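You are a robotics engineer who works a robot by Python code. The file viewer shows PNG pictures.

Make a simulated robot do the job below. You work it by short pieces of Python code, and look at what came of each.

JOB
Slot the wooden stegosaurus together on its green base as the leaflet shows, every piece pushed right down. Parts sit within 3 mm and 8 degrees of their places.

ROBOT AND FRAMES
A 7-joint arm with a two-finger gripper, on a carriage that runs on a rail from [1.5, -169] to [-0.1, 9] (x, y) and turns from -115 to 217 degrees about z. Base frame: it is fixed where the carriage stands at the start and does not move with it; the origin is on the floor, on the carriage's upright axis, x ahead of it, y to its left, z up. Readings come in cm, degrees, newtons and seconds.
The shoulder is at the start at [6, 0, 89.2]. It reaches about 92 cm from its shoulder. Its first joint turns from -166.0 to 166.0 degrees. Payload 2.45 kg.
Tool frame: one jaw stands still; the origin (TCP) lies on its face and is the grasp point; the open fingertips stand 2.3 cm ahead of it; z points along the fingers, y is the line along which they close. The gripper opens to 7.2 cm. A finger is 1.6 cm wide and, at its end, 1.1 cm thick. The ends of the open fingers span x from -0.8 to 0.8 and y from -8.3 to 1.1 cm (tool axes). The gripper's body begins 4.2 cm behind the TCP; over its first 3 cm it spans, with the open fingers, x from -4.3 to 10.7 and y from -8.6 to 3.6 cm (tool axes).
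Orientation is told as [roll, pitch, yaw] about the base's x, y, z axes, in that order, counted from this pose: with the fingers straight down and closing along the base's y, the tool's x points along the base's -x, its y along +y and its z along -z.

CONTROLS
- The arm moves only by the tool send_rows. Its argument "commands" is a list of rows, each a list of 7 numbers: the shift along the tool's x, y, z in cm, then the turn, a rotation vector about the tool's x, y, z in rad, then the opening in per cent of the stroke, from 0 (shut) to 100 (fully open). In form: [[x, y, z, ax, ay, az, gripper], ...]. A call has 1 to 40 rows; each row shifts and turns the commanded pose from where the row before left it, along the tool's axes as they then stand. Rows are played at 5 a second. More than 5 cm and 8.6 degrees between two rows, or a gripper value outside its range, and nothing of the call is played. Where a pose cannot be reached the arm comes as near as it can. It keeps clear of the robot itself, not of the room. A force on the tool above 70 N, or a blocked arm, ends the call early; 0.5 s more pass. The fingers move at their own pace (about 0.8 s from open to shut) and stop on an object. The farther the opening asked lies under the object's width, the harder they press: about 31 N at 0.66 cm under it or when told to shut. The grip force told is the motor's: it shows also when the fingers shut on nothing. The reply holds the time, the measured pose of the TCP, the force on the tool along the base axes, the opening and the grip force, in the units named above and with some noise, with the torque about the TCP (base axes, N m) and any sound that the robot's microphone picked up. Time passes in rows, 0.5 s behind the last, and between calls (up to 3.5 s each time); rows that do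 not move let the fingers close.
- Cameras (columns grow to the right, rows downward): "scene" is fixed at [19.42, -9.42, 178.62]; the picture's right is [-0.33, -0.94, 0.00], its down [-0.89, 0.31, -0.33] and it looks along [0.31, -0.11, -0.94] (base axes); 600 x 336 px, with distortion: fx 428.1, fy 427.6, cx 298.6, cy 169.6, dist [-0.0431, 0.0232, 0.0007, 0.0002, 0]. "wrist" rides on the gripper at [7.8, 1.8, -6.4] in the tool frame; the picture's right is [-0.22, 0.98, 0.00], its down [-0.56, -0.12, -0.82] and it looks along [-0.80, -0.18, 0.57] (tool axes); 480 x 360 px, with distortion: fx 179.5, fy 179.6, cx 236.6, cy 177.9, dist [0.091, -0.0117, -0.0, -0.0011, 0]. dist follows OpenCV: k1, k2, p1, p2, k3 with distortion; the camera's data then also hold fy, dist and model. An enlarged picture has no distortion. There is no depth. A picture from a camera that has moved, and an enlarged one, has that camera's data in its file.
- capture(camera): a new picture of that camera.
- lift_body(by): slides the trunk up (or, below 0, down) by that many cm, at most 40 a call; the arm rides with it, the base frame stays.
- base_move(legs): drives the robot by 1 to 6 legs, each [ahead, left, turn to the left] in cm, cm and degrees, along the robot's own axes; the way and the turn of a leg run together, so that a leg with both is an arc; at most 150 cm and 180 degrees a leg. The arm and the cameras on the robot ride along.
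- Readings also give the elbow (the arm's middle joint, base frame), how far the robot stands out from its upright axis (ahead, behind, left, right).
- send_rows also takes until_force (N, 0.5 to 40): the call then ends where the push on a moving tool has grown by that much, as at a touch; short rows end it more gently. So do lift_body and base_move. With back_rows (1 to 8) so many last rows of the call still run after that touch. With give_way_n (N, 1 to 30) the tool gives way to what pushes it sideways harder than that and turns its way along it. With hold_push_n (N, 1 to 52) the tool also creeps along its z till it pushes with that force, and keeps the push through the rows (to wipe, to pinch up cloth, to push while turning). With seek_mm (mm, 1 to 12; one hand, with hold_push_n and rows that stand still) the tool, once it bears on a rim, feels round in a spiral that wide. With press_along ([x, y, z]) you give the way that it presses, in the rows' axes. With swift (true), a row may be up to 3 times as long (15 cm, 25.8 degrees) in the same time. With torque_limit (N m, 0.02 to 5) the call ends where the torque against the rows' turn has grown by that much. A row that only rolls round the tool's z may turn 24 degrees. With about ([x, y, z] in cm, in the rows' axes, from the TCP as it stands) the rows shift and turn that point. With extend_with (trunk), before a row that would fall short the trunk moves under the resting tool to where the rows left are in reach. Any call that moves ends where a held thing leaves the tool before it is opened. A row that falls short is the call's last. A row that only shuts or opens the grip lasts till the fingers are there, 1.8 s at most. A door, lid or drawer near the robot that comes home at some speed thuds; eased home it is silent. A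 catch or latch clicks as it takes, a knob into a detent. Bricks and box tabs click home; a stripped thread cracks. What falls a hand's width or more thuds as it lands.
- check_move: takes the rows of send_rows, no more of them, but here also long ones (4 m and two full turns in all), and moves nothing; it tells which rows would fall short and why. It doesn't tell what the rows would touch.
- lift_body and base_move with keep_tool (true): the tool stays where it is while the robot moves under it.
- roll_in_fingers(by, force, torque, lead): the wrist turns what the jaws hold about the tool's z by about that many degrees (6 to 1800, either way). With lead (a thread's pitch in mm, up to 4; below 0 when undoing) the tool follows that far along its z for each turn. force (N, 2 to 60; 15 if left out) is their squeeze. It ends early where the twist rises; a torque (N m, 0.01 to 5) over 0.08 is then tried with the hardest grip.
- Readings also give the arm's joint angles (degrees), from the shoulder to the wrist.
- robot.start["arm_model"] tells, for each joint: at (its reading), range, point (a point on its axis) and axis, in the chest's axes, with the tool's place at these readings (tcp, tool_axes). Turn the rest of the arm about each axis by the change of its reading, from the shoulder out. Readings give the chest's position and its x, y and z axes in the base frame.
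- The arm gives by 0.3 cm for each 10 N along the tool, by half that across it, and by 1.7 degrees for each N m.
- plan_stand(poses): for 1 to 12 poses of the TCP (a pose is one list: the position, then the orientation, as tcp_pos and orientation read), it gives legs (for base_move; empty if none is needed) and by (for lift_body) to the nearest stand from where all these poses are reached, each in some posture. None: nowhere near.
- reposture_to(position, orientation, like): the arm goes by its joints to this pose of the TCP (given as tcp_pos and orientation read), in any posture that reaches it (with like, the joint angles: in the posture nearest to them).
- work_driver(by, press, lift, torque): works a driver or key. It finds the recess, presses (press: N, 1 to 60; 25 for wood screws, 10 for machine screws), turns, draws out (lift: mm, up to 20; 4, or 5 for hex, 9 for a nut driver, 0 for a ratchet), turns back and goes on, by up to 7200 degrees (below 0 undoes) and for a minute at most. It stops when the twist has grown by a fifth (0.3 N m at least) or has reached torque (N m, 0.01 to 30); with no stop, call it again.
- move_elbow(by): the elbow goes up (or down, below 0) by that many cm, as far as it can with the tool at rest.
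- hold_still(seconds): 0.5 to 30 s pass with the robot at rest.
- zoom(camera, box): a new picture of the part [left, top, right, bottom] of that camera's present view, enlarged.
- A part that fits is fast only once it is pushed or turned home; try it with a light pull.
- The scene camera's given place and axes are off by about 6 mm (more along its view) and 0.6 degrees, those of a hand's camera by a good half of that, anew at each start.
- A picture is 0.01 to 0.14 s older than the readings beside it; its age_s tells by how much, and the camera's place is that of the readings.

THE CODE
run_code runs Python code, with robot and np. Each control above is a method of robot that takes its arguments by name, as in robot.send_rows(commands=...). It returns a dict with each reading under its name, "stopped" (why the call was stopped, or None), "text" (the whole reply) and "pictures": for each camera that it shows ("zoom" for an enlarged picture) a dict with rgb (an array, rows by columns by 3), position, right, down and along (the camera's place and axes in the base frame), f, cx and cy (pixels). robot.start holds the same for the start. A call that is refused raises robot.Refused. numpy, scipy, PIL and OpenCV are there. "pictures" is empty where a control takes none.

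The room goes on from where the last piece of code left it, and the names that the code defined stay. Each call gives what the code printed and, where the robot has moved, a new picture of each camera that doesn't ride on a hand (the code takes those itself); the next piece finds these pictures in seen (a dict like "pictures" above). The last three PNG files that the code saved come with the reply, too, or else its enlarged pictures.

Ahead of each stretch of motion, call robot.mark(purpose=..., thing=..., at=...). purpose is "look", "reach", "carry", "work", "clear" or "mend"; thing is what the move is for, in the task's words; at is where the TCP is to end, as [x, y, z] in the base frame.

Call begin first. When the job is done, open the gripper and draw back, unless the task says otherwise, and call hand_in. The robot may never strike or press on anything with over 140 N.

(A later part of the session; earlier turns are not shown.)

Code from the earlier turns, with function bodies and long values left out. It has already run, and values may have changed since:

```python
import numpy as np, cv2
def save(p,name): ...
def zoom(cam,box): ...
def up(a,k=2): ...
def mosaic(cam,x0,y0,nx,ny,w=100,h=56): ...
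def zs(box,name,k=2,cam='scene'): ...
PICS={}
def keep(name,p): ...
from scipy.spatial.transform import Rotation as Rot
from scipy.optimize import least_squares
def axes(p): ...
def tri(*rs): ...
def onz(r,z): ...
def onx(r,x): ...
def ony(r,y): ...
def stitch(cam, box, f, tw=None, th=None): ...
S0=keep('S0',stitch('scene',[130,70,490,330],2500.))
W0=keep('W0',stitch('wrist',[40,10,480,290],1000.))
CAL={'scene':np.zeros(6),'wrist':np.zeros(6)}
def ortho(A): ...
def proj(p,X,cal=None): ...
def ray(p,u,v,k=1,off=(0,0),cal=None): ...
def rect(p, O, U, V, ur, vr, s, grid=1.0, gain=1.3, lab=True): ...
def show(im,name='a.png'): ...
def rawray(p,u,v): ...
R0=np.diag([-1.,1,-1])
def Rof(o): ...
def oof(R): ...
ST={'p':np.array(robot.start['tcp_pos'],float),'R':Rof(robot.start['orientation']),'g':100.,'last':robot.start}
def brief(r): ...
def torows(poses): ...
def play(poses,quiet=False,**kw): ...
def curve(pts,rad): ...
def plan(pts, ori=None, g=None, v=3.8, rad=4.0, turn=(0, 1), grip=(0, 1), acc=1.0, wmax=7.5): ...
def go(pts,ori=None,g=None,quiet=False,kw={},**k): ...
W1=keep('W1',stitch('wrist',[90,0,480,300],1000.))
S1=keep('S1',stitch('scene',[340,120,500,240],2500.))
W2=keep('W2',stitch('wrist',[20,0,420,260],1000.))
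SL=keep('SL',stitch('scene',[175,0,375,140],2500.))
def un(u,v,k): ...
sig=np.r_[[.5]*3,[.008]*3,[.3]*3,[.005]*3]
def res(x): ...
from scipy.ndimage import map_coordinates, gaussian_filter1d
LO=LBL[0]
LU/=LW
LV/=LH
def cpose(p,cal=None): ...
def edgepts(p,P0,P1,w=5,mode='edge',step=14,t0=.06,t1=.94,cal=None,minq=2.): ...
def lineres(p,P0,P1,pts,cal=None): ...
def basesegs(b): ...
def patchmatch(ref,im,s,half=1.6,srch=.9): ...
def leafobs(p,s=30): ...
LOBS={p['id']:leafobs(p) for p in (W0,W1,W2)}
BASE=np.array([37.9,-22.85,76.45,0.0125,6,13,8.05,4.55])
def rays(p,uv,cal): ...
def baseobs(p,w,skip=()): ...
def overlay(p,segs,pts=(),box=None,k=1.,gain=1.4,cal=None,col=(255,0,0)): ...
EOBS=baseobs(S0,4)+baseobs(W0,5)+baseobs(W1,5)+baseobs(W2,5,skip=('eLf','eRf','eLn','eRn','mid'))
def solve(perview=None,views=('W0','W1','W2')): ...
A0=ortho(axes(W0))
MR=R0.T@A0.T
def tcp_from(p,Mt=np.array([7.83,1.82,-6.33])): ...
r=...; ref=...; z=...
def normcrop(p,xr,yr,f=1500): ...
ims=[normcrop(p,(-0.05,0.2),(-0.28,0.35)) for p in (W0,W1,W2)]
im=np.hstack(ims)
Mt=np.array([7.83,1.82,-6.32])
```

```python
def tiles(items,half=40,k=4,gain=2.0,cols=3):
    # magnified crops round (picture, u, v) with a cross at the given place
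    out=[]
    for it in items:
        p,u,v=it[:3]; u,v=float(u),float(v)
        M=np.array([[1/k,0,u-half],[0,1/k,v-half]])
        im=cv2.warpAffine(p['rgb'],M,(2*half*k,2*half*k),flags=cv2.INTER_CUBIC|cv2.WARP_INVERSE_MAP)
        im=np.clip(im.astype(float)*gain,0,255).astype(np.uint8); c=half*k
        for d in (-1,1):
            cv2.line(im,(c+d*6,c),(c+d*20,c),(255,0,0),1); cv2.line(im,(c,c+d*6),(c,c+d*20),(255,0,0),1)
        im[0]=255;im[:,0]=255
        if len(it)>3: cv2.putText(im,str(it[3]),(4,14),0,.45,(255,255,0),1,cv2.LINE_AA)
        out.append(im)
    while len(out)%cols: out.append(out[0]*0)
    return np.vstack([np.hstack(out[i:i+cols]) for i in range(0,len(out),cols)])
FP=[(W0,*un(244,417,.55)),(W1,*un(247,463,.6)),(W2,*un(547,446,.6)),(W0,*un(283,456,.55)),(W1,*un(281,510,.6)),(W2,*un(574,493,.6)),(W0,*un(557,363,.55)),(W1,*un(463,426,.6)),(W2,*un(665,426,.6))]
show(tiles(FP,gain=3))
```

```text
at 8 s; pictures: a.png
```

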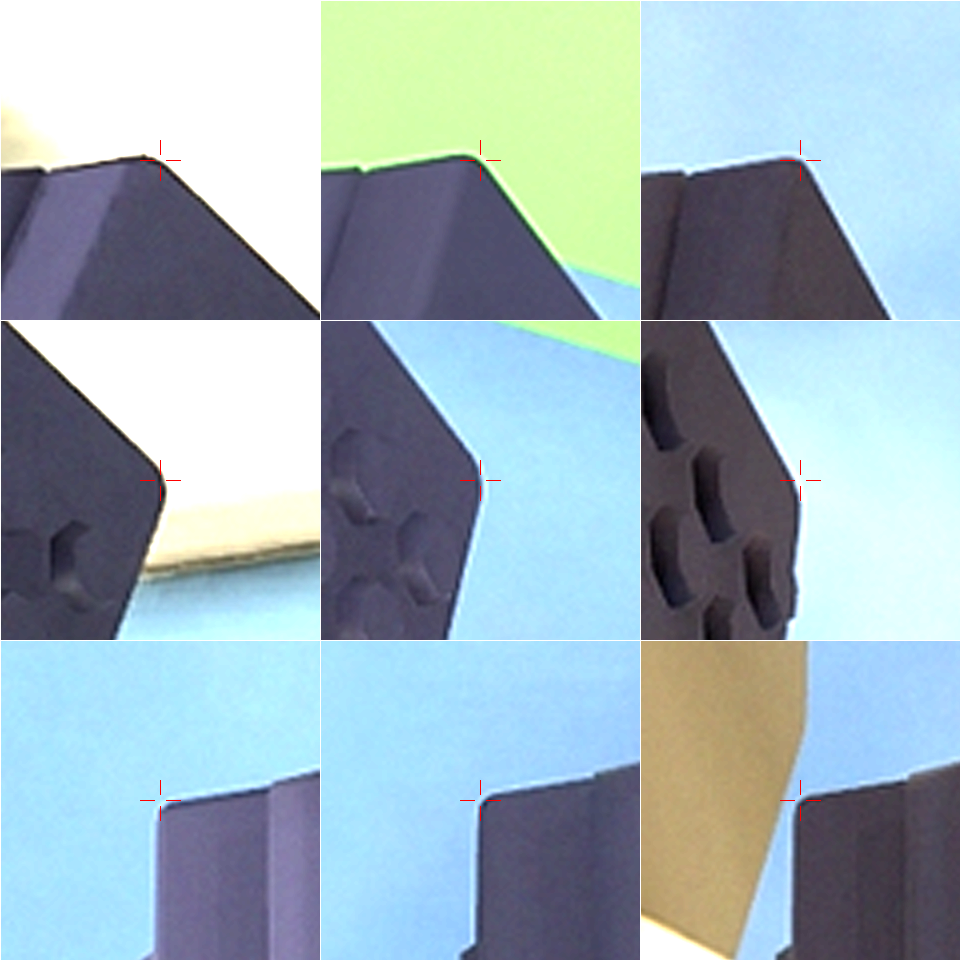

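```python
dd=[(-1.5,-1.75),(-1,-1.75),(.5,-1.25),(2.25,.75),(1.75,0),(.75,3.5),(-.25,1),(-.25,-.5),(-1,-.5)]
FN=np.array([[(u+d[0]-p['cx'])/p['f'],(v+d[1]-p['cy'])/p['f']] for (p,u,v),d in zip(FP,dd)]); print(np.round(FN,4)*1000)
def settcp(p,pos,ori):
    p['tcp']=(np.array(pos,float),np.array(ori,float)); R=Rof(ori); p['position']=np.array(pos)+R@Mt; p['_A']=(R@MR).T; return p
for p in (W0,W1,W2): settcp(p,*p['tcp'])
TOOL={'cam':'wrist','position':Mt,'_A':MR.T,'f':1.,'cx':0.,'cy':0.}
def fres(cal,fp):
    hx,de,zt=fp; ws=[7.2,4.34,2.14]
    X=[(hx,-w-de,zt) for w in ws]+[(-hx,-w-de,zt) for w in ws]+[(hx,de,zt)]*3
    return (proj(TOOL,np.array(X),cal)-FN).ravel()*1000
s=least_squares(lambda x:np.r_[fres({'wrist':x[:6]},x[6:]),x[3:6]/.01,(x[8]-2.3)/.01],np.r_[np.zeros(6),.8,0,2.3]); print('fingers only',s.x[:3],np.degrees(s.x[3:6]),s.x[6:],s.fun)
print('mount',Mt+MR@s.x[:3])
LOBS.pop('W2')
FPAR=np.array([.8,0,2.3])
def solve(views,perview=(.02,.04),wf=1.,verbose=True):
    nv=len(views); N=25
    def unp(x):
        cal={'scene':x[:6],'wrist':x[6:12]}
        for i,k in enumerate(views): cal[k]=x[N+6*i:N+6+6*i]
        return cal,np.r_[x[12:18],BASE[6],x[18]],x[19:22],x[22:25]
    LN=np.cross(LU,LV)
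    def res(x,parts=False):
        cal,b,lp,fp=unp(x); S=basesegs(b); r={}
        for p,k,pts in EOBS:
            if len(pts): r[(p.get('id','S'),k)]=lineres(p,*S[k],pts,cal)
        n=LN+lp[0]*LU+lp[1]*LV; O=LO+lp[2]*LN
        for k,(a,bb) in LOBS.items():
            o,d=rays(SL,a,cal); X=o+d*(((O-o)@n)/(d@n))[:,None]; r[(k,'leaf')]=(proj(PICS[k],X,cal)-bb).ravel()
        if parts: return r,fres(cal,fp)
        pr=[x[:12]/sig,x[N:]/np.tile(np.r_[[perview[0]]*3,[np.radians(perview[1])]*3],nv),fres(cal,fp)*wf,[(fp[2]-2.3)/.05]]
        rr=np.concatenate(list(r.values()))/.5
        rr=np.sign(rr)*np.sqrt(2*np.log1p(rr*rr/2))*0.5
        return np.r_[rr,np.concatenate(pr)]
    x0=np.r_[CAL['scene'],CAL['wrist'],BASE[:6],BASE[7],np.zeros(3),FPAR,np.zeros(6*nv)]
    s=least_squares(res,x0,x_scale='jac'); x=s.x; cal,b,lp,fp=unp(x)
    sd=np.sqrt(np.diag(np.linalg.pinv(s.jac.T@s.jac)))
    for k,c in cal.items(): print(k,np.round(c[:3],3),np.degrees(c[3:]))
    print('mount',Mt+MR@cal['wrist'][:3],'sd',sd[6:9],np.degrees(sd[9:12]),'base',b,'yaw',np.degrees(b[3]),sd[12:15],'finger',fp,'cost',s.cost)
    r,f=res(x,True); print({k:round(float(np.median(v)),1) for k,v in r.items() if np.median(abs(v))>.6},f)
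    return cal,b,fp
c1,b1,f1=solve(('W0','W1','W2'),wf=.01); c2,b2,f2=solve(('W0','W1','W2'),wf=1)
```

```text
[[-588.5 -133.2]
 [-379.3 -167.8]
 [-213.4 -195.9]
 [-513.8  -59.7]
 [-319.9  -87.7]
 [-168.1 -112.8]
 [ -18.2 -228.6]
 [ -18.6 -228.2]
 [ -18.2 -228.5]]
fingers only [-0.08 -0.28 -0.57] [-0.11  0.76  0.05] [0.77 0.11 2.3 ] [ 0.98  0.05 -2.08  0.13  1.75 -0.22  1.29  0.15 -2.79 -0.68  0.84  0.86 -0.16  0.08  0.24 -0.3  -0.12 -0.03 -0.19  1.33  0.08  0.  ]
mount [ 8.46  1.88 -6.42]
scene [ 0.37  0.19 -0.51] [-0.41 -0.29 -0.01]
wrist [ 0.02 -0.46 -0.43] [-0.43  0.14 -0.04]
W0 [-0.    0.    0.01] [-0.02 -0.01 -0.  ]
W1 [-0.01 -0.01 -0.02] [-0.01 -0.03 -0.01]
W2 [ 0.01 -0.    0.01] [0.02 0.05 0.01]
mount [ 8.43  1.97 -6.2 ] sd [0.12 0.21 0.16] [0.04 0.12 0.09] base [ 38.15 -22.66  76.64   0.01   6.    13.01   8.05   4.55] yaw 0.421474909988788 [0.08 0.08 0.25] finger [0.81 0.1  2.3 ] cost 18.49722780415498
{} [-0.55  4.45 -3.35  4.57  1.62  4.1   5.    7.71  0.43  7.41  4.37  9.27  0.9   4.28  1.3   3.89  0.93  4.16]
scene [ 0.37  0.15 -0.51] [-0.4  -0.28  0.  ]
wrist [ 0.04 -0.37 -0.45] [-0.43  0.13 -0.04]
W0 [-0.    0.01  0.01] [-0.02 -0.02 -0.  ]
W1 [-0.01 -0.01 -0.02] [-0.01 -0.03 -0.01]
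W2 [0.01 0.   0.01] [0.02 0.05 0.01]
mount [ 8.38  1.99 -6.27] sd [0.01 0.04 0.04] [0.04 0.04 0.04] base [ 38.19 -22.66  76.74   0.01   6.    13.01   8.05   4.55] yaw 0.4105410975684997 [0.02 0.03 0.06] finger [0.76 0.1  2.3 ] cost 31.004198607073583
{} [ 0.81  0.38 -2.81  0.46  1.44 -0.05  1.76 -0.29 -2.59 -0.96  1.54  0.6  -0.14  0.11  0.26 -0.28 -0.1  -0.01]
at 8 s; pictures: none, as the robot has not moved
```

```python
CAL.update(c2); BASE=b2; FPAR=f2
def frame():
    th=BASE[3]; return np.array([BASE[0],BASE[1],0.]),np.array([np.cos(th),np.sin(th),0]),np.array([-np.sin(th),np.cos(th),0])
EZ=np.array([0,0,1.])
def T(u,v,z):
    O,U,V=frame(); return O+u*U+v*V+z*EZ
def iT(X):
    O,U,V=frame(); X=np.asarray(X)-O; return np.array([X@U,X@V,X[2]])
def rectU(p,u,vr,zr,s,**k):
    O,U,V=frame(); return rect(p,O+u*U,V,EZ,vr,zr,s,**k)
def rectV(p,v,ur,zr,s,**k):
    O,U,V=frame(); return rect(p,O+v*V,U,EZ,ur,zr,s,**k)
def rectZ(p,z,vr,ur,s,**k):
    O,U,V=frame(); return rect(p,O+z*EZ,V,U,vr,ur,s,**k)
print(iT([61.2,10.5,83]))
a=[rectU(S0,22.7,(39,27),(73.5,84.5),50),rectU(W0,22.7,(39,27),(73.5,84.5),50,gain=2)]
b=[rectU(S0,22.7,(-27,-39),(73.5,84.5),50),rectU(W0,22.7,(-27,-39),(73.5,84.5),50,gain=2)]
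show(np.vstack([np.hstack(a),np.hstack(b)]))
show(np.vstack([rectZ(p,83.2,(39,27),(21,25.5),100,grid=.5,gain=1.8) for p in (S0,W2)]),'b.png')
```

```text
[23.25 33.   83.  ]
at 8 s; pictures: a.png, b.png
```

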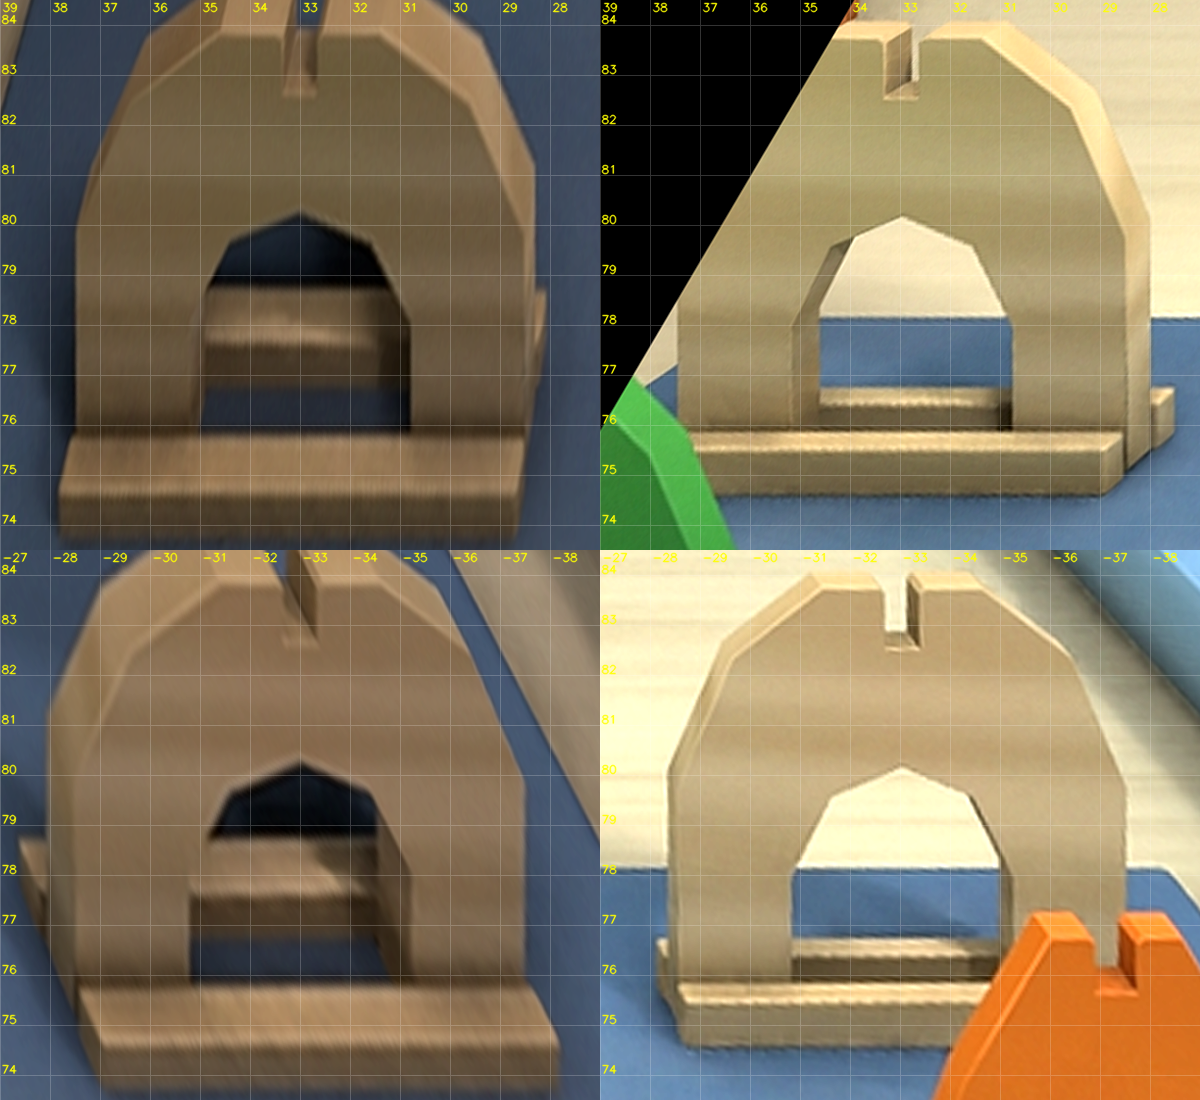

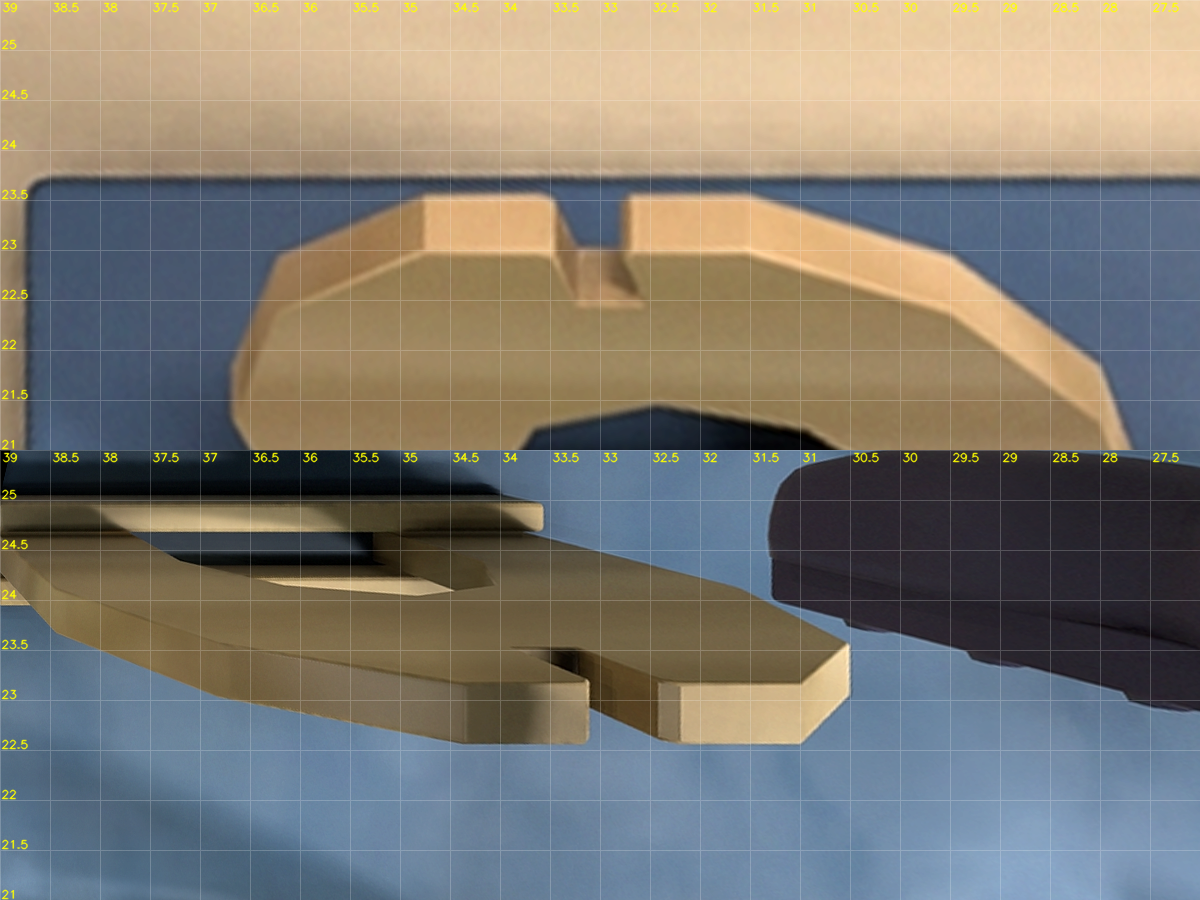

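```python
from matplotlib.path import Path as MPath
```

```text
Traceback (most recent call last):
  File "code22", line 2, in <module>
    from matplotlib.path import Path as MPath
ModuleNotFoundError: No module named 'matplotlib'
at 8 s; pictures: none, as the robot has not moved
```

```python
def inpoly(poly,q):
    x,y=q[:,0:1],q[:,1:2]; a=poly; b=np.roll(poly,-1,0)
    c=((a[:,1]>y)!=(b[:,1]>y))&(x<(b[:,0]-a[:,0])*(y-a[:,1])/(b[:,1]-a[:,1]+1e-12)+a[:,0])
    return c.sum(1)%2==1
def sym(half):
    h=np.array(half,float); m=h[::-1]*[-1,1]; m=m[np.abs(m[:,0])>1e-9]; return np.vstack([h,m])
class Pr:
    # prism: outline in local (x,z), thickness along local y
    def __init__(s,poly,t,o,R): s.poly=np.array(poly,float); s.t=t; s.o=np.array(o,float); s.R=np.array(R,float)
    def moved(s,x): return Pr(s.poly,s.t,s.o+s.R@x[:3],s.R@Rot.from_rotvec(x[3:6]).as_matrix())
    def w(s,L): return s.o+np.asarray(L)@s.R.T
    def edges(s):
        P=s.poly;n=len(P);E=[]
        for i in range(n):
            a,b,c=P[i],P[(i+1)%n],P[i-1]
            for y in (-s.t/2,s.t/2): E.append(([a[0],y,a[1]],[b[0],y,b[1]]))
            d1,d2=a-c,b-a
            if d1@d2/np.linalg.norm(d1)/np.linalg.norm(d2)<.93: E.append(([a[0],-s.t/2,a[1]],[a[0],s.t/2,a[1]]))
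        return np.array(E)
    def hides(s,cam,X,eps=.03):
        c=(cam-s.o)@s.R; L=(X-s.o)@s.R; D=c-L; dist=np.linalg.norm(D,axis=1); D=D/dist[:,None]
        dy=np.where(abs(D[:,1])<1e-6,1e-6,D[:,1]); h=s.t/2-.004
        t1,t2=(-h-L[:,1])/dy,(h-L[:,1])/dy; lo=np.maximum(np.minimum(t1,t2),eps); hi=np.minimum(np.minimum(np.maximum(t1,t2),dist),60)
        hid=np.zeros(len(X),bool); ok=np.where(hi>lo)[0]
        if len(ok):
            A=(L[ok]+D[ok]*lo[ok,None])[:,[0,2]]; B=(L[ok]+D[ok]*hi[ok,None])[:,[0,2]]
            r=inpoly(s.poly,A); a=s.poly; e=np.roll(a,-1,0)-a; d=B-A
            den=d[:,0:1]*e[:,1]-d[:,1:2]*e[:,0]; den=np.where(abs(den)<1e-12,1e-12,den)
            wx,wy=a[:,0]-A[:,0:1],a[:,1]-A[:,1:2]
            ta=(wx*e[:,1]-wy*e[:,0])/den; tb=(wx*d[:,1:2]-wy*d[:,0:1])/den
            hid[ok]=r|((ta>0)&(ta<1)&(tb>0)&(tb<1)).any(1)
        return hid
def box(o,R,xr,yr,zr):
    return Pr([(xr[0],zr[0]),(xr[1],zr[0]),(xr[1],zr[1]),(xr[0],zr[1])],yr[1]-yr[0],o+R[:,1]*(yr[0]+yr[1])/2,R)
def handocc(p):
    if 'tcp' not in p: return []
    o,R=p['tcp'][0],Rof(p['tcp'][1]); w=p.get('w',7.2)
    return [box(o,R,(-.9,.9),(-.03,1.5),(-5,2.42)),box(o,R,(-.9,.9),(-w-1.6,-w+.03),(-5,2.42)),box(o,R,(-4.3,3.0),(-8.6,3.6),(-7,-4.1))]
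def samples(pr,p,occ=(),px=9):
    cam,Rc=cpose(p); E=pr.edges(); A=[];D=[]
    for a,b in E:
        W=pr.w([a,b])
        if ((W-cam)@Rc[:,2]).min()<1: continue
        uv=proj(p,W); L=np.linalg.norm(uv[1]-uv[0])
        if L<9: continue
        n=int(min(max(1,(L-4)/px),25))
        for t in (2+(np.arange(n)+.5)/n*(L-4))/L: A.append(a+(b-a)*t); D.append((b-a)/np.linalg.norm(b-a))
    if not A: return np.zeros((0,3)),np.zeros((0,3))
    A,D=np.array(A),np.array(D); X=pr.w(A); uv=proj(p,X); H,Wd=p['rgb'].shape[:2]
    ok=(uv>12).all(1)&(uv[:,0]<Wd-12)&(uv[:,1]<H-12)&~pr.hides(cam,X)
    for q in list(occ)+handocc(p): ok&=~q.hides(cam,X,eps=-.0)
    return A[ok],D[ok]
def search(p,X,Dw,w):
    uv=proj(p,X); d=proj(p,X+Dw*.02)-uv; d/=np.linalg.norm(d,axis=1)[:,None]; n=np.c_[-d[:,1],d[:,0]]
    off=np.arange(-w-2,w+2.01,.25); al=np.linspace(-3,3,5)
    G=(uv[:,None,None]+off[None,:,None,None]*n[:,None,None]+al[None,None,:,None]*d[:,None,None]).astype(np.float32)
    pr=np.stack([cv2.remap(p['rgb'],G[:,:,j,0].copy(),G[:,:,j,1].copy(),cv2.INTER_CUBIC) for j in range(5)]).astype(float).mean(0)
    blank=pr.sum(2).min(1)<1
    g=np.linalg.norm(gaussian_filter1d(pr,3.5,axis=1,order=1),axis=2)*4
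    pk=np.zeros_like(g,bool); pk[:,8:-8]=(g[:,8:-8]>g[:,7:-9])&(g[:,8:-8]>=g[:,9:-7])
    sc=np.where(pk,np.sqrt(g)*np.exp(-.5*(off/(w*.9))**2),0); i=np.clip(sc.argmax(1),1,len(off)-2); r=np.arange(len(i))
    ok=(sc.max(1)>0)&(g[r,i]>1.3)&~blank
    dd=(g[r,i-1]-g[r,i+1])/(2*(g[r,i-1]-2*g[r,i]+g[r,i+1])-1e-9)
    return ok,uv+(off[i]+np.clip(dd,-1,1)*.25)[:,None]*n,n
def fit(pr,pics,prior=(.5,.5,.5,1.5,1.5,1.5),occ=(),ws=(14,8,5,3,3),verbose=True):
    sg=np.r_[prior[:3],np.radians(prior[3:])]; x=np.zeros(6)
    for w in ws:
        cur=pr.moved(x); ob=[]
        for p in pics:
            A,D=samples(cur,p,occ)
            if not len(A): continue
            k=min(1,p['f']/np.linalg.norm(cur.o-cpose(p)[0])/60)
            ok,q,n=search(p,cur.w(A),D@cur.R.T,max(2.5,w*k)); ob.append((p,A[ok],q[ok],n[ok]))
        def raw(x):
            c=pr.moved(x); return [((proj(p,c.w(A))-q)*n).sum(1) for p,A,q,n in ob]
        def res(x):
            r=np.concatenate(raw(x))/max(.7,w/4); return np.r_[np.sign(r)*np.sqrt(2*np.log1p(r*r/2))*.5,x/sg]
        s=least_squares(res,x,x_scale=sg); x=s.x
    sd=np.sqrt(np.diag(np.linalg.inv(s.jac.T@s.jac)))
    if verbose: print(' fit d',np.round(x[:3],3),np.degrees(x[3:]),'sd',np.round(sd[:3],3),np.degrees(sd[3:]),[(len(r),round(float(np.median(abs(r))),2)) for r in raw(x) if len(r)])
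    return pr.moved(x)
def draw(p,prs,occ=(),size=600,gain=1.7,box_=None,pad=30):
    P=[]
    for pr in prs:
        A,D=samples(pr,p,list(occ)+[q for q in prs if q is not pr],px=5); P.append(proj(p,pr.w(A)) if len(A) else np.zeros((0,2)))
    P=np.vstack(P); H,Wd=p['rgb'].shape[:2]
    b=box_ if box_ is not None else [*(P.min(0)-pad),*(P.max(0)+pad)]
    x0,y0,x1,y1=int(max(0,b[0])),int(max(0,b[1])),int(min(Wd,b[2])),int(min(H,b[3])); k=size/max(x1-x0,y1-y0)
    im=cv2.resize(np.clip(p['rgb'][y0:y1,x0:x1]*gain,0,255).astype(np.uint8),None,fx=k,fy=k,interpolation=cv2.INTER_CUBIC if k>=1 else cv2.INTER_AREA)
    for q in P: cv2.circle(im,tuple(int(round(c*16)) for c in ((q-[x0,y0]+.5)*k-.5)),12,(255,0,255),-1,cv2.LINE_AA,4)
    return im
def hcat(ims):
    h=max(i.shape[0] for i in ims); return np.hstack([np.pad(i,((0,h-i.shape[0]),(0,4),(0,0))) for i in ims])
def vcat(ims):
    w=max(i.shape[1] for i in ims); return np.vstack([np.pad(i,((0,4),(0,w-i.shape[1]),(0,0))) for i in ims])
def Rz(a): return Rot.from_euler('z',a,degrees=True).as_matrix()
def YAW(): return np.degrees(BASE[3])
def rep(n,pr):
    e=Rot.from_matrix(Rz(-YAW())@pr.R).as_euler('xyz',degrees=True); print(n,'uvz',np.round(iT(pr.o),3).tolist(),'rpy',e)
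LEG=sym([(.35,-1.25),(.35,-.17),(.48,0),(1.62,0),(3.4,-1.4),(4.5,-4.0),(4.5,-8.5),(2.25,-8.5),(2.25,-5.8),(1.45,-4.2),(0,-3.6)])
W0['w']=7.2;W1['w']=4.34;W2['w']=2.14
legL=Pr(LEG,.6,T(23,33,83.75),Rz(YAW()-90))
for ps in ([S0,W0],[W2],[S0,W0,W2]): q=fit(legL,ps); rep('legL',q)
show(hcat([draw(p,[q],size=500) for p in (S0,W0,W2)]))
```

```text
fit d [-0.01  0.   -0.  ] [ 1.1   0.58 -0.11] sd [0.02 0.02 0.02] [0.19 0.22 0.17] [(88, 0.41), (108, 0.43)]
legL uvz [23.003, 33.012, 83.747] rpy [  1.1    0.58 -90.1 ]
 fit d [-0.03  0.04 -0.05] [-0.2   0.18  0.06] sd [0.01 0.01 0.02] [0.04 0.1  0.05] [(290, 0.37)]
legL uvz [23.042, 33.03, 83.699] rpy [ -0.2    0.18 -89.94]
 fit d [-0.03  0.04 -0.05] [-0.21  0.1   0.08] sd [0.01 0.   0.01] [0.04 0.08 0.04] [(84, 0.18), (107, 0.37), (288, 0.37)]
legL uvz [23.044, 33.032, 83.703] rpy [ -0.21   0.1  -89.92]
at 8 s; pictures: a.png
```

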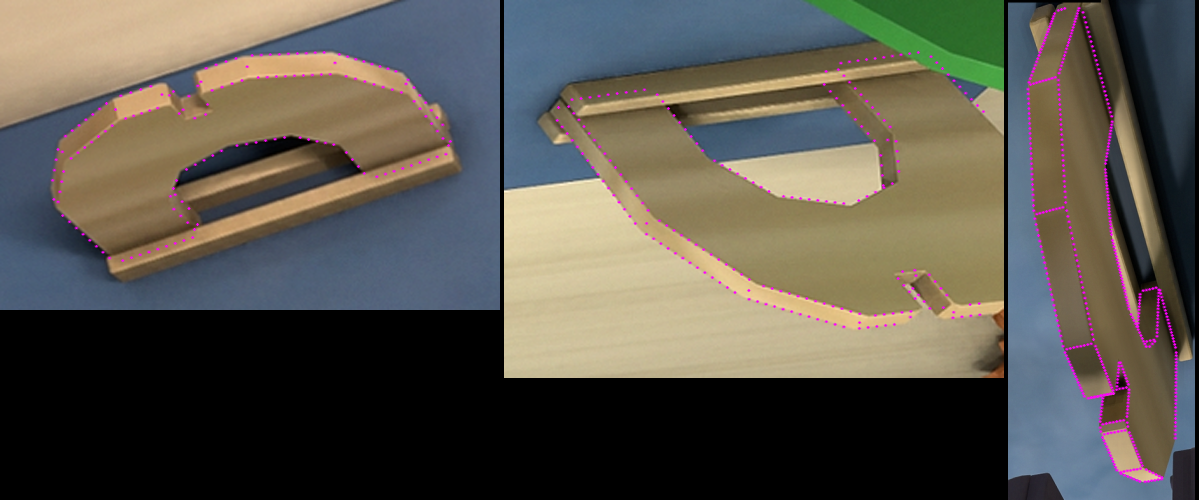

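```python
def meas():
    r=ST['last']; return np.array(r['tcp_pos'],float),Rof(r['orientation'])
def bias():
    p,R=meas(); return p-ST['p'],R@ST['R'].T
def aim(p,R,b=None):
    bp,bR=b if b is not None else bias(); return np.array(p)-bp,bR.T@R
def snap(name,bx=(160,20,320,190)):
    p=stitch('wrist',list(bx),1000.); r=ST['last']; settcp(p,r['tcp_pos'],r['orientation']); p['w']=r['gripper_width']; p['id']=name; return keep(name,p)
def err(p,R):
    q,Q=meas(); print('  err pos',np.round(q-p,3),'rot',np.degrees(Rot.from_matrix(Q@R.T).as_rotvec()))
ST['last']=r
legL=q
Pg=T(23.34,33.03,82.8); Rg=Rof([0,0,-90+YAW()]); U_=frame()[1]; V_=frame()[2]
b=bias(); print(b[0],np.degrees(Rot.from_matrix(b[1]).as_rotvec()))
p1,R1=aim(Pg+.3*U_+3.6*EZ,Rg,b); p2,_=aim(Pg+.1*U_,Rg,b)
r=go([p1,p2],oof(R1),26,v=1.5,acc=.5,rad=1,turn=(0,.4)); err(Pg,Rg)
G0=snap('G0'); q=fit(legL,[G0]); rep('leg',q); show(draw(G0,[q],size=700))
```

```text
[-0.01 -0.02  0.01] [-0.1  0.3 -0.2]
t 10.1 tcp [61.35, 10.57, 82.65] ori [0.2, 0.0, -89.4] F [0.0, -0.2, -0.4] M [0.0, 0.04, 0.0] w 1.89 ff 0.1 stop None
   | joints allow a turn about the tool's z of: [190.0, -290.0]
  err pos [ 0.06  0.04 -0.15] rot [ 0.   -0.2   0.19]
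 fit d [ 0.04 -0.04 -0.07] [ 0.05 -0.13  0.02] sd [0.02 0.01 0.02] [0.05 0.16 0.06] [(244, 0.3)]
leg uvz [23.002, 32.997, 83.628] rpy [ -0.17  -0.03 -89.89]
at 10 s; pictures: scene, a.png
```

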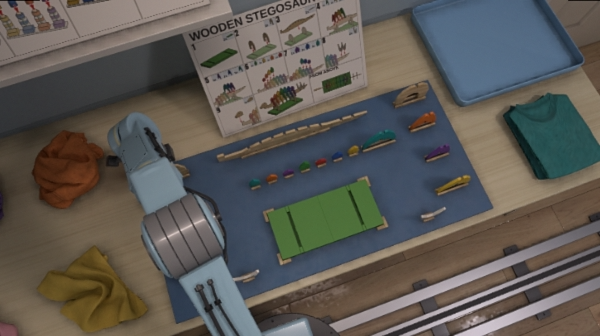

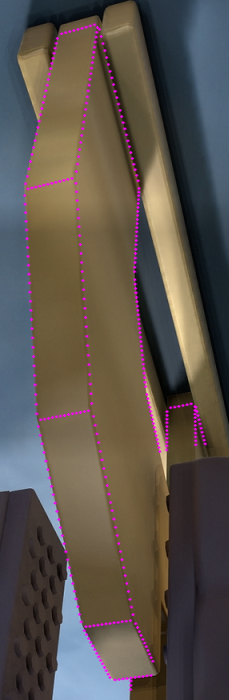

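```python
def shut(dp=np.zeros(3),g=0,n=1):
    p=ST['p']+dp; return play([(p,ST['R'],ST['g']*0.6)]*(1 if np.linalg.norm(dp)>0 else 0)+[(p,ST['R'],g)]*n)
r=shut(-.08*U_,0,2)
show(vcat([hcat([rectZ(p,BASE[2],(v+1.2,v-1.2),(-6.5,6.5),70,grid=.5,gain=1.6) for v in (8,-8) for p in (S0,W0,W1)])]))
```

```text
t 11.3 tcp [61.15, 10.52, 82.78] ori [0.1, -0.1, -89.4] F [-1.8, -1.1, 0.4] M [0.0, 0.14, -0.04] w 0.6 ff 30.4 stop None
   | mean force: [-1.7, -0.28, 0.22]
   | joints allow a turn about the tool's z of: [190.0, -290.0]
at 11 s; pictures: scene, a.png
```

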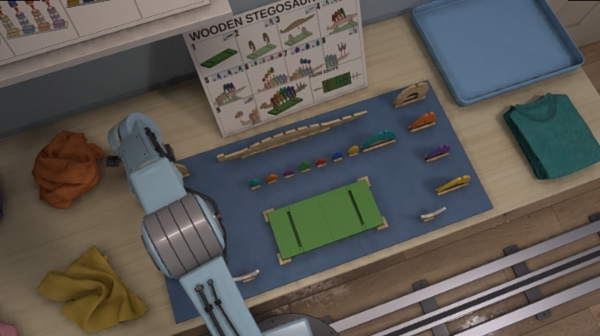

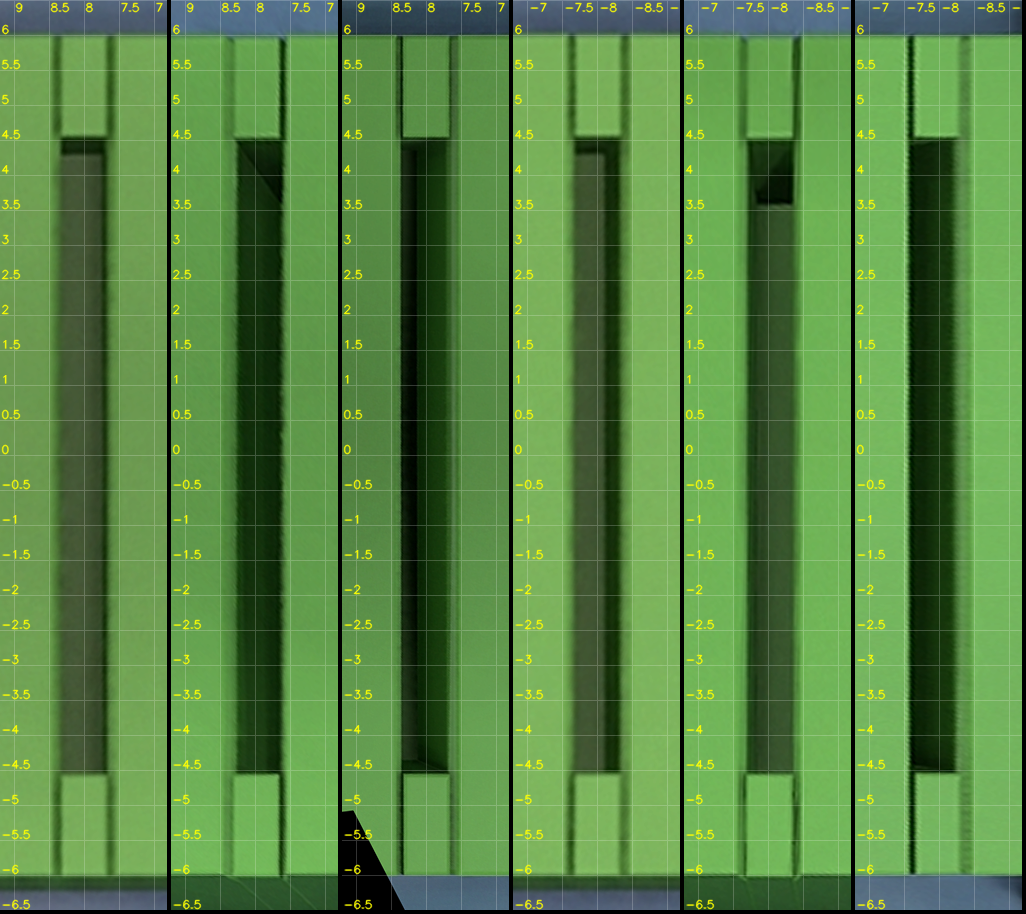

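```python
def inhand(pr):
    p,R=meas(); return Pr(pr.poly,pr.t,R.T@(pr.o-p),R.T@pr.R)
def world(h,p=None,R=None):
    if p is None: p,R=meas()
    return Pr(h.poly,h.t,p+R@h.o,R@h.R)
def tcpfor(h,o,R):
    Rt=R@h.R.T; return o-Rt@h.o,Rt
G1=snap('G1',(170,20,290,180)); q=fit(q,[G1]); rep('leg',q); H=inhand(q); print(H.o,Rot.from_matrix(H.R@R0.T).as_euler('xyz',degrees=True))
ZB=BASE[2]
pt,Rt=tcpfor(H,T(0,8,ZB+8.5+1.5),Rz(YAW())); print(pt,oof(Rt))
robot.mark(purpose='carry',thing='front leg piece',at=(pt-2.7*EZ).tolist())
p0=ST['p'].copy()
r=go([p0+[0,0,8.7],[pt[0]+3,pt[1]+3,91.5],pt],oof(Rt),0,turn=(.2,.85),rad=4); err(pt,Rt)
P0=snap('P0',(130,0,370,190)); q=fit(world(H),[P0]); rep('leg',q); show(draw(P0,[q],size=900,box_=[0,0,2000,2000]))
```

```text
fit d [ 0.04 -0.06  0.12] [ 0.1   0.3  -0.08] sd [0.03 0.01 0.03] [0.05 0.19 0.06] [(234, 0.28)]
leg uvz [22.944, 32.961, 83.745] rpy [ -0.06   0.27 -89.97]
[-0.06 -0.26 -0.96] [0.17 0.37 0.16]
[ 38.08 -14.4   85.77] [ 0.16 -0.37  0.57]
t 16.2 tcp [37.99, -14.41, 85.7] ori [0.3, -0.3, 0.4] F [0.6, -0.2, -0.6] M [0.02, 0.0, 0.01] w 0.6 ff 30.8 stop None
   | joints allow a turn about the tool's z of: [350.0, -180.0]
  err pos [-0.09 -0.01 -0.07] rot [ 0.14  0.08 -0.17]
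 fit d [ 0.12 -0.08 -0.26] [0.79 0.85 0.14] sd [0.02 0.01 0.03] [0.04 0.16 0.06] [(237, 0.44)]
leg uvz [0.029, 7.913, 86.408] rpy [ 0.92  0.92 -0.02]
at 16 s; pictures: scene, a.png
```

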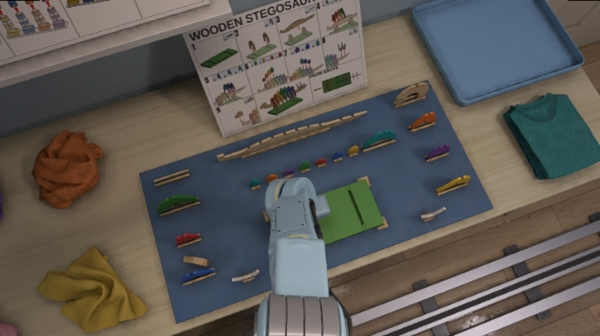

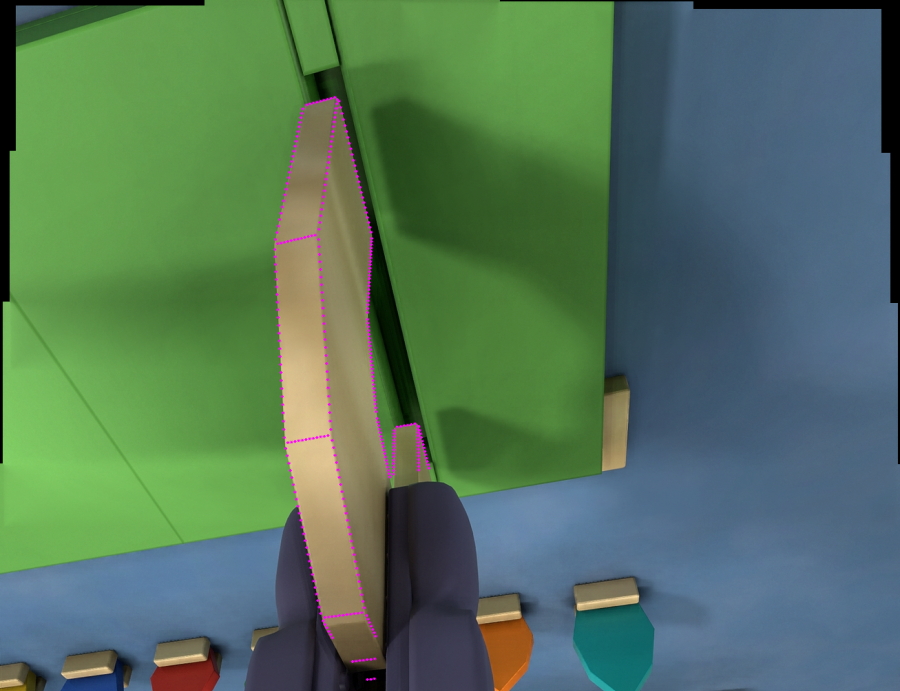

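```python
def addbase(p,w=8,occ=(),skip=()):
    out=[]
    for p_,k,pts in baseobs(p,w,skip):
        if not len(pts): continue
        o,d=rays(p,pts,None); X=o+d*((BASE[2]-o[2])/d[:,2])[:,None]; ok=np.ones(len(X),bool)
        for q in list(occ)+handocc(p): ok&=~q.hides(o,X)
        if ok.any(): out.append((p,k,pts[ok]))
    return out
def basesegs(b):
    cx,cy,z,th,hw,hl,sy,sx=b; c,s_=np.cos(th),np.sin(th)
    P=lambda u,v:np.array([cx+c*u-s_*v,cy+s_*u+c*v,z])
    S={'far':(P(hw,hl-2.2),P(hw,-hl+2.2)),'near':(P(-hw,hl-2.2),P(-hw,-hl+2.2)),'left':(P(hw-2.2,hl),P(-hw+2.2,hl)),'right':(P(hw-2.2,-hl),P(-hw+2.2,-hl)),'mid':(P(hw,0),P(-hw,0))}
    for nm,a in (('L',1),('R',-1)):
        for e,q in (('f',1),('n',-1)): S['e'+nm+e]=(P(q*sx,a*sy-.22),P(q*sx,a*sy+.22))
    return S
BASE[6]=8.0
e=addbase(P0,14,[q]); S=basesegs(BASE)
print({k:(len(pts),np.round(np.median(lineres(p,*S[k],pts)),1)) for p,k,pts in e})
show(hcat([np.clip(p['rgb']*1.6,0,255).astype(np.uint8) for p in ()]+[normcrop(p,(-.32,.1),(-.95,.15),800) for p in (G0,G1,P0)]))
show(rectZ(P0,BASE[2],(13.5,-1),(-6.5,6.5),60,grid=.5),'b.png')
```

```text
{'far': (26, np.float64(3.4)), 'left': (32, np.float64(0.1)), 'mid': (27, np.float64(-0.2)), 'eLn': (2, np.float64(-11.9))}
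at 16 s; pictures: a.png, b.png
```

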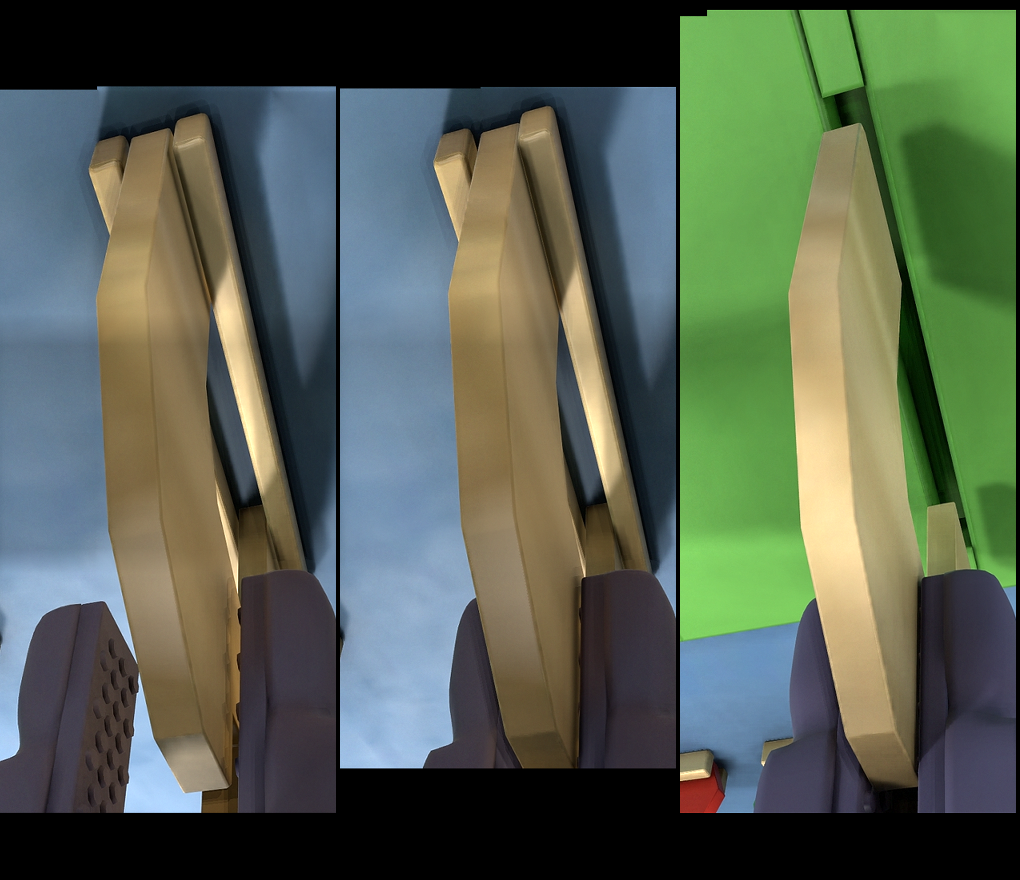

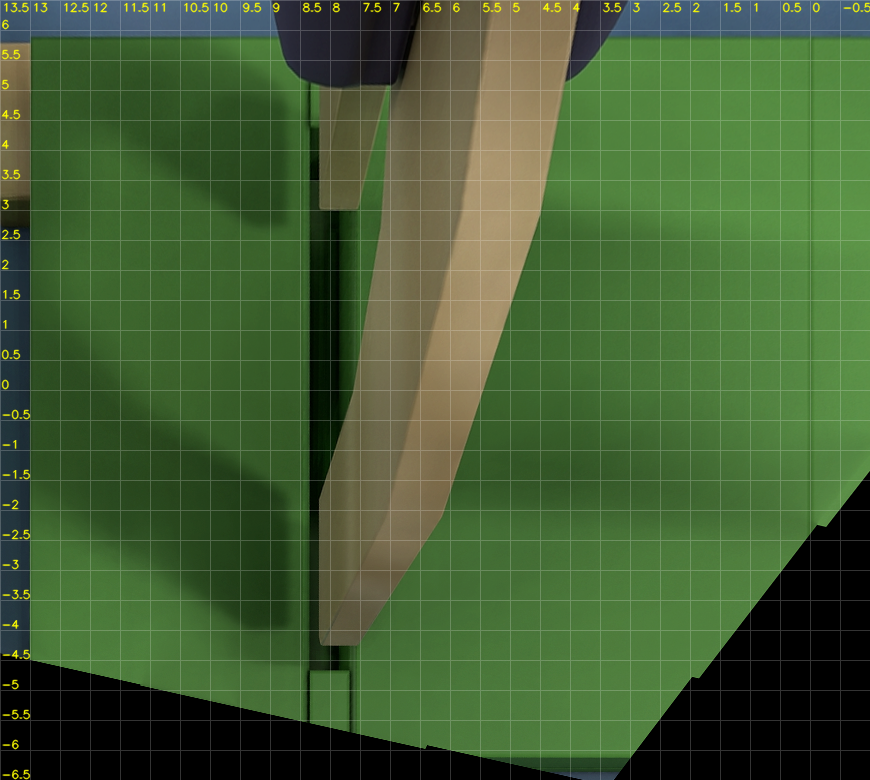

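```python
EOBS+=addbase(P0,16,[q])
c2,b2,f2=solve(('W0','W1','W2','P0'),perview=(.04,.05))
def refine(half,pr,groups,ws=(6,4,3,3),sig_=.12,symm=True,pp=(.3,.3,.3,.3,.3,.3),occ=()):
    # outline and one pose per group of pictures
    h0=np.array(half,float); n=h0.size; mk=(sym if symm else (lambda a:np.array(a)))
    prs=pr if isinstance(pr,list) else [pr]*len(groups)
    x=np.zeros(n+6*len(groups)); sg=np.r_[np.where((h0==0).ravel(),1e-6,sig_),np.tile(np.r_[pp[:3],np.radians(pp[3:])],len(groups))]
    def cur(x,g):
        h=h0+x[:n].reshape(-1,2)*(h0!=0); return Pr(mk(h),prs[g].t,prs[g].o,prs[g].R).moved(x[n+6*g:n+6*g+6]),h
    for w in ws:
        ob=[]
        for g,pics in enumerate(groups):
            c,_=cur(x,g); P=c.poly; Q=np.roll(P,-1,0)
            for p in pics:
                A,D=samples(c,p,occ,px=6)
                if not len(A): continue
                ok,qq,nn=search(p,c.w(A),D@c.R.T,w); A,qq,nn=A[ok],qq[ok],nn[ok]
                a=A[:,[0,2]]; t=np.clip(((a[:,None]-P)*(Q-P)).sum(2)/((Q-P)**2).sum(1),0,1); ds=np.linalg.norm(P+t[...,None]*(Q-P)-a[:,None],axis=2); i=ds.argmin(1)
                ob.append((g,p,i,t[np.arange(len(i)),i],A[:,1],qq,nn))
        def raw(x):
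            out=[]
            for g,p,i,t,y,qq,nn in ob:
                c,_=cur(x,g); a=c.poly[i]*(1-t[:,None])+np.roll(c.poly,-1,0)[i]*t[:,None]
                out.append(((proj(p,c.w(np.c_[a[:,0],y,a[:,1]]))-qq)*nn).sum(1))
            return out
        def res(x):
            r=np.concatenate(raw(x))/max(.7,w/4); return np.r_[np.sign(r)*np.sqrt(2*np.log1p(r*r/2))*.5,x/sg]
        x=least_squares(res,x,x_scale=sg).x
    print([(len(r),round(float(np.median(abs(r))),2)) for r in raw(x)]); print(np.round(cur(x,0)[1],2).tolist())
    return cur(x,0)[1],[cur(x,g)[0] for g in range(len(groups))]
CAL.update(c2);BASE=b2;FPAR=f2
LEGh=[(.35,-1.25),(.35,-.17),(.48,0),(1.62,0),(3.4,-1.4),(4.5,-4.0),(4.5,-8.6),(2.2,-8.6),(2.2,-5.8),(1.45,-4.2),(0,-3.6)]
legR=Pr(LEG,.6,T(23,-33,83.7),Rz(YAW()-90))
h,qs=refine(LEGh,[legL,legL,legL,legR,q],[[S0,W0],[W2],[G0],[S1,W0,W1],[P0]],pp=(.2,.2,.2,1,.2,.3))
for z in qs: rep('leg',z)
```

```text
scene [ 0.39  0.17 -0.49] [-0.42 -0.29 -0.02]
wrist [ 0.04 -0.37 -0.43] [-0.41  0.15 -0.06]
W0 [-0.01 -0.01 -0.01] [-0.02 -0.01 -0.  ]
W1 [-0.03 -0.02 -0.05] [-0.02 -0.05 -0.02]
W2 [0.   0.01 0.02] [0.   0.01 0.02]
P0 [0.01 0.04 0.06] [ 0.01  0.03 -0.  ]
mount [ 8.37  1.98 -6.26] sd [0.01 0.04 0.04] [0.04 0.06 0.05] base [ 38.15 -22.66  76.73   0.01   6.    13.     8.     4.55] yaw 0.43476496043628315 [0.03 0.03 0.06] finger [0.76 0.1  2.3 ] cost 33.77511360740462
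{} [ 0.5   0.31 -2.77  0.38  1.76 -0.12  1.44 -0.3  -2.59 -0.97  1.8   0.59 -0.11  0.14  0.3  -0.25 -0.07  0.02]
[(136, 0.38), (167, 0.32), (408, 0.28), (295, 0.19), (116, 0.26), (39, 0.12), (285, 0.41)]
[[0.35, -1.22], [0.33, -0.14], [0.43, 0.0], [1.6, 0.0], [3.4, -1.41], [4.52, -4.04], [4.51, -8.42], [2.24, -8.39], [2.23, -5.79], [1.38, -4.18], [0.0, -3.59]]
leg uvz [23.007, 33.031, 83.728] rpy [  0.85   0.24 -90.09]
leg uvz [23.072, 33.022, 83.702] rpy [ -0.15   0.09 -90.02]
leg uvz [23.03, 32.951, 83.574] rpy [ -0.03   0.16 -89.93]
leg uvz [23.027, -33.049, 83.685] rpy [  0.3   -0.02 -89.93]
leg uvz [0.177, 7.87, 86.273] rpy [ 1.17  1.01 -0.02]
at 16 s; pictures: none, as the robot has not moved
```

```python
LEGh=[(.33,-1.22),(.33,-.12),(.44,0),(1.6,0),(3.4,-1.41),(4.51,-4.04),(4.51,-8.45),(2.23,-8.45),(2.23,-5.79),(1.38,-4.18),(0,-3.59)]; LEG=sym(LEGh)
l0=Pr(LEG,.6,T(23.03,33.02,83.7),Rz(YAW()-90))
def tcp_of(p): return p['tcp'][0],Rof(p['tcp'][1])
def inhand(pr,pic=None):
    p,R=meas() if pic is None else tcp_of(pic); return Pr(pr.poly,pr.t,R.T@(pr.o-p),R.T@pr.R)
def hrep(H): print('  in hand',np.round(H.o,3),Rot.from_matrix(R0@H.R).as_euler('xyz',degrees=True))
for pic in (G0,G1):
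  for pri in ((.3,.3,.3,1,1,1),(.3,.3,.3,1,.05,1)):
    z=fit(l0,[pic],pri); rep('leg',z); hrep(inhand(z,pic))
H=inhand(z,G1)
CAL.pop('P0')
for pri in ((.3,.3,.3,1,1,1),(.3,.3,.3,1,.05,1),(.3,.3,.02,1,.05,1)):
    z=fit(world(H),[P0],pri); rep('leg',z); hrep(inhand(z,P0)); print('   feet',iT(z.w([-4.5,0,-8.45])),iT(z.w([4.5,0,-8.45])))
show(draw(P0,[z],size=1000))
```

```text
fit d [ 0.07  0.   -0.12] [-0.06  0.14  0.08] sd [0.02 0.01 0.02] [0.04 0.15 0.06] [(247, 0.19)]
leg uvz [23.031, 32.95, 83.577] rpy [ -0.06   0.14 -89.92]
  in hand [-0.1  -0.42 -0.93] [-0.26  0.14 -0.08]
 fit d [ 0.06  0.01 -0.11] [-0.09  0.01  0.09] sd [0.01 0.   0.01] [0.03 0.05 0.06] [(244, 0.19)]
leg uvz [23.035, 32.964, 83.589] rpy [ -0.09   0.01 -89.91]
  in hand [-0.09 -0.41 -0.94] [-0.29  0.01 -0.08]
 fit d [ 0.1  -0.06 -0.01] [ 0.04  0.54 -0.08] sd [0.03 0.01 0.02] [0.05 0.17 0.06] [(236, 0.24)]
leg uvz [22.971, 32.916, 83.695] rpy [  0.04   0.54 -90.08]
  in hand [-0.09 -0.28 -0.92] [-0.06  0.64 -0.25]
 fit d [ 0.07 -0.04  0.04] [-0.07  0.01  0.  ] sd [0.01 0.01 0.01] [0.03 0.05 0.06] [(227, 0.26)]
leg uvz [22.985, 32.954, 83.737] rpy [ -0.07   0.01 -90.  ]
  in hand [-0.05 -0.27 -0.96] [-0.17  0.11 -0.17]
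 fit d [ 0.19 -0.07 -0.21] [0.82 1.76 0.18] sd [0.02 0.01 0.02] [0.04 0.12 0.05] [(243, 0.42)]
leg uvz [0.139, 7.908, 86.446] rpy [ 0.95  1.57 -0.01]
  in hand [-0.24 -0.34 -0.75] [0.65 1.87 0.02]
   feet [-4.59  8.05 78.12] [ 4.41  8.05 77.88]
 fit d [ 0.01 -0.08 -0.31] [0.78 0.03 0.18] sd [0.01 0.01 0.03] [0.04 0.05 0.05] [(233, 0.5)]
leg uvz [-0.04, 7.901, 86.342] rpy [ 0.91 -0.16 -0.02]
  in hand [-0.06 -0.35 -0.64] [0.61 0.14 0.01]
   feet [-4.52  8.04 77.88] [ 4.48  8.03 77.91]
 fit d [-0.07 -0.02 -0.03] [ 0.48  0.02 -0.14] sd [0.01 0.01 0.01] [0.04 0.05 0.06] [(224, 0.81)]
leg uvz [-0.118, 7.962, 86.625] rpy [ 0.61 -0.16 -0.34]
  in hand [ 0.02 -0.28 -0.93] [ 0.31  0.14 -0.3 ]
   feet [-4.59  8.08 78.16] [ 4.41  8.02 78.19]
at 16 s; pictures: a.png
```

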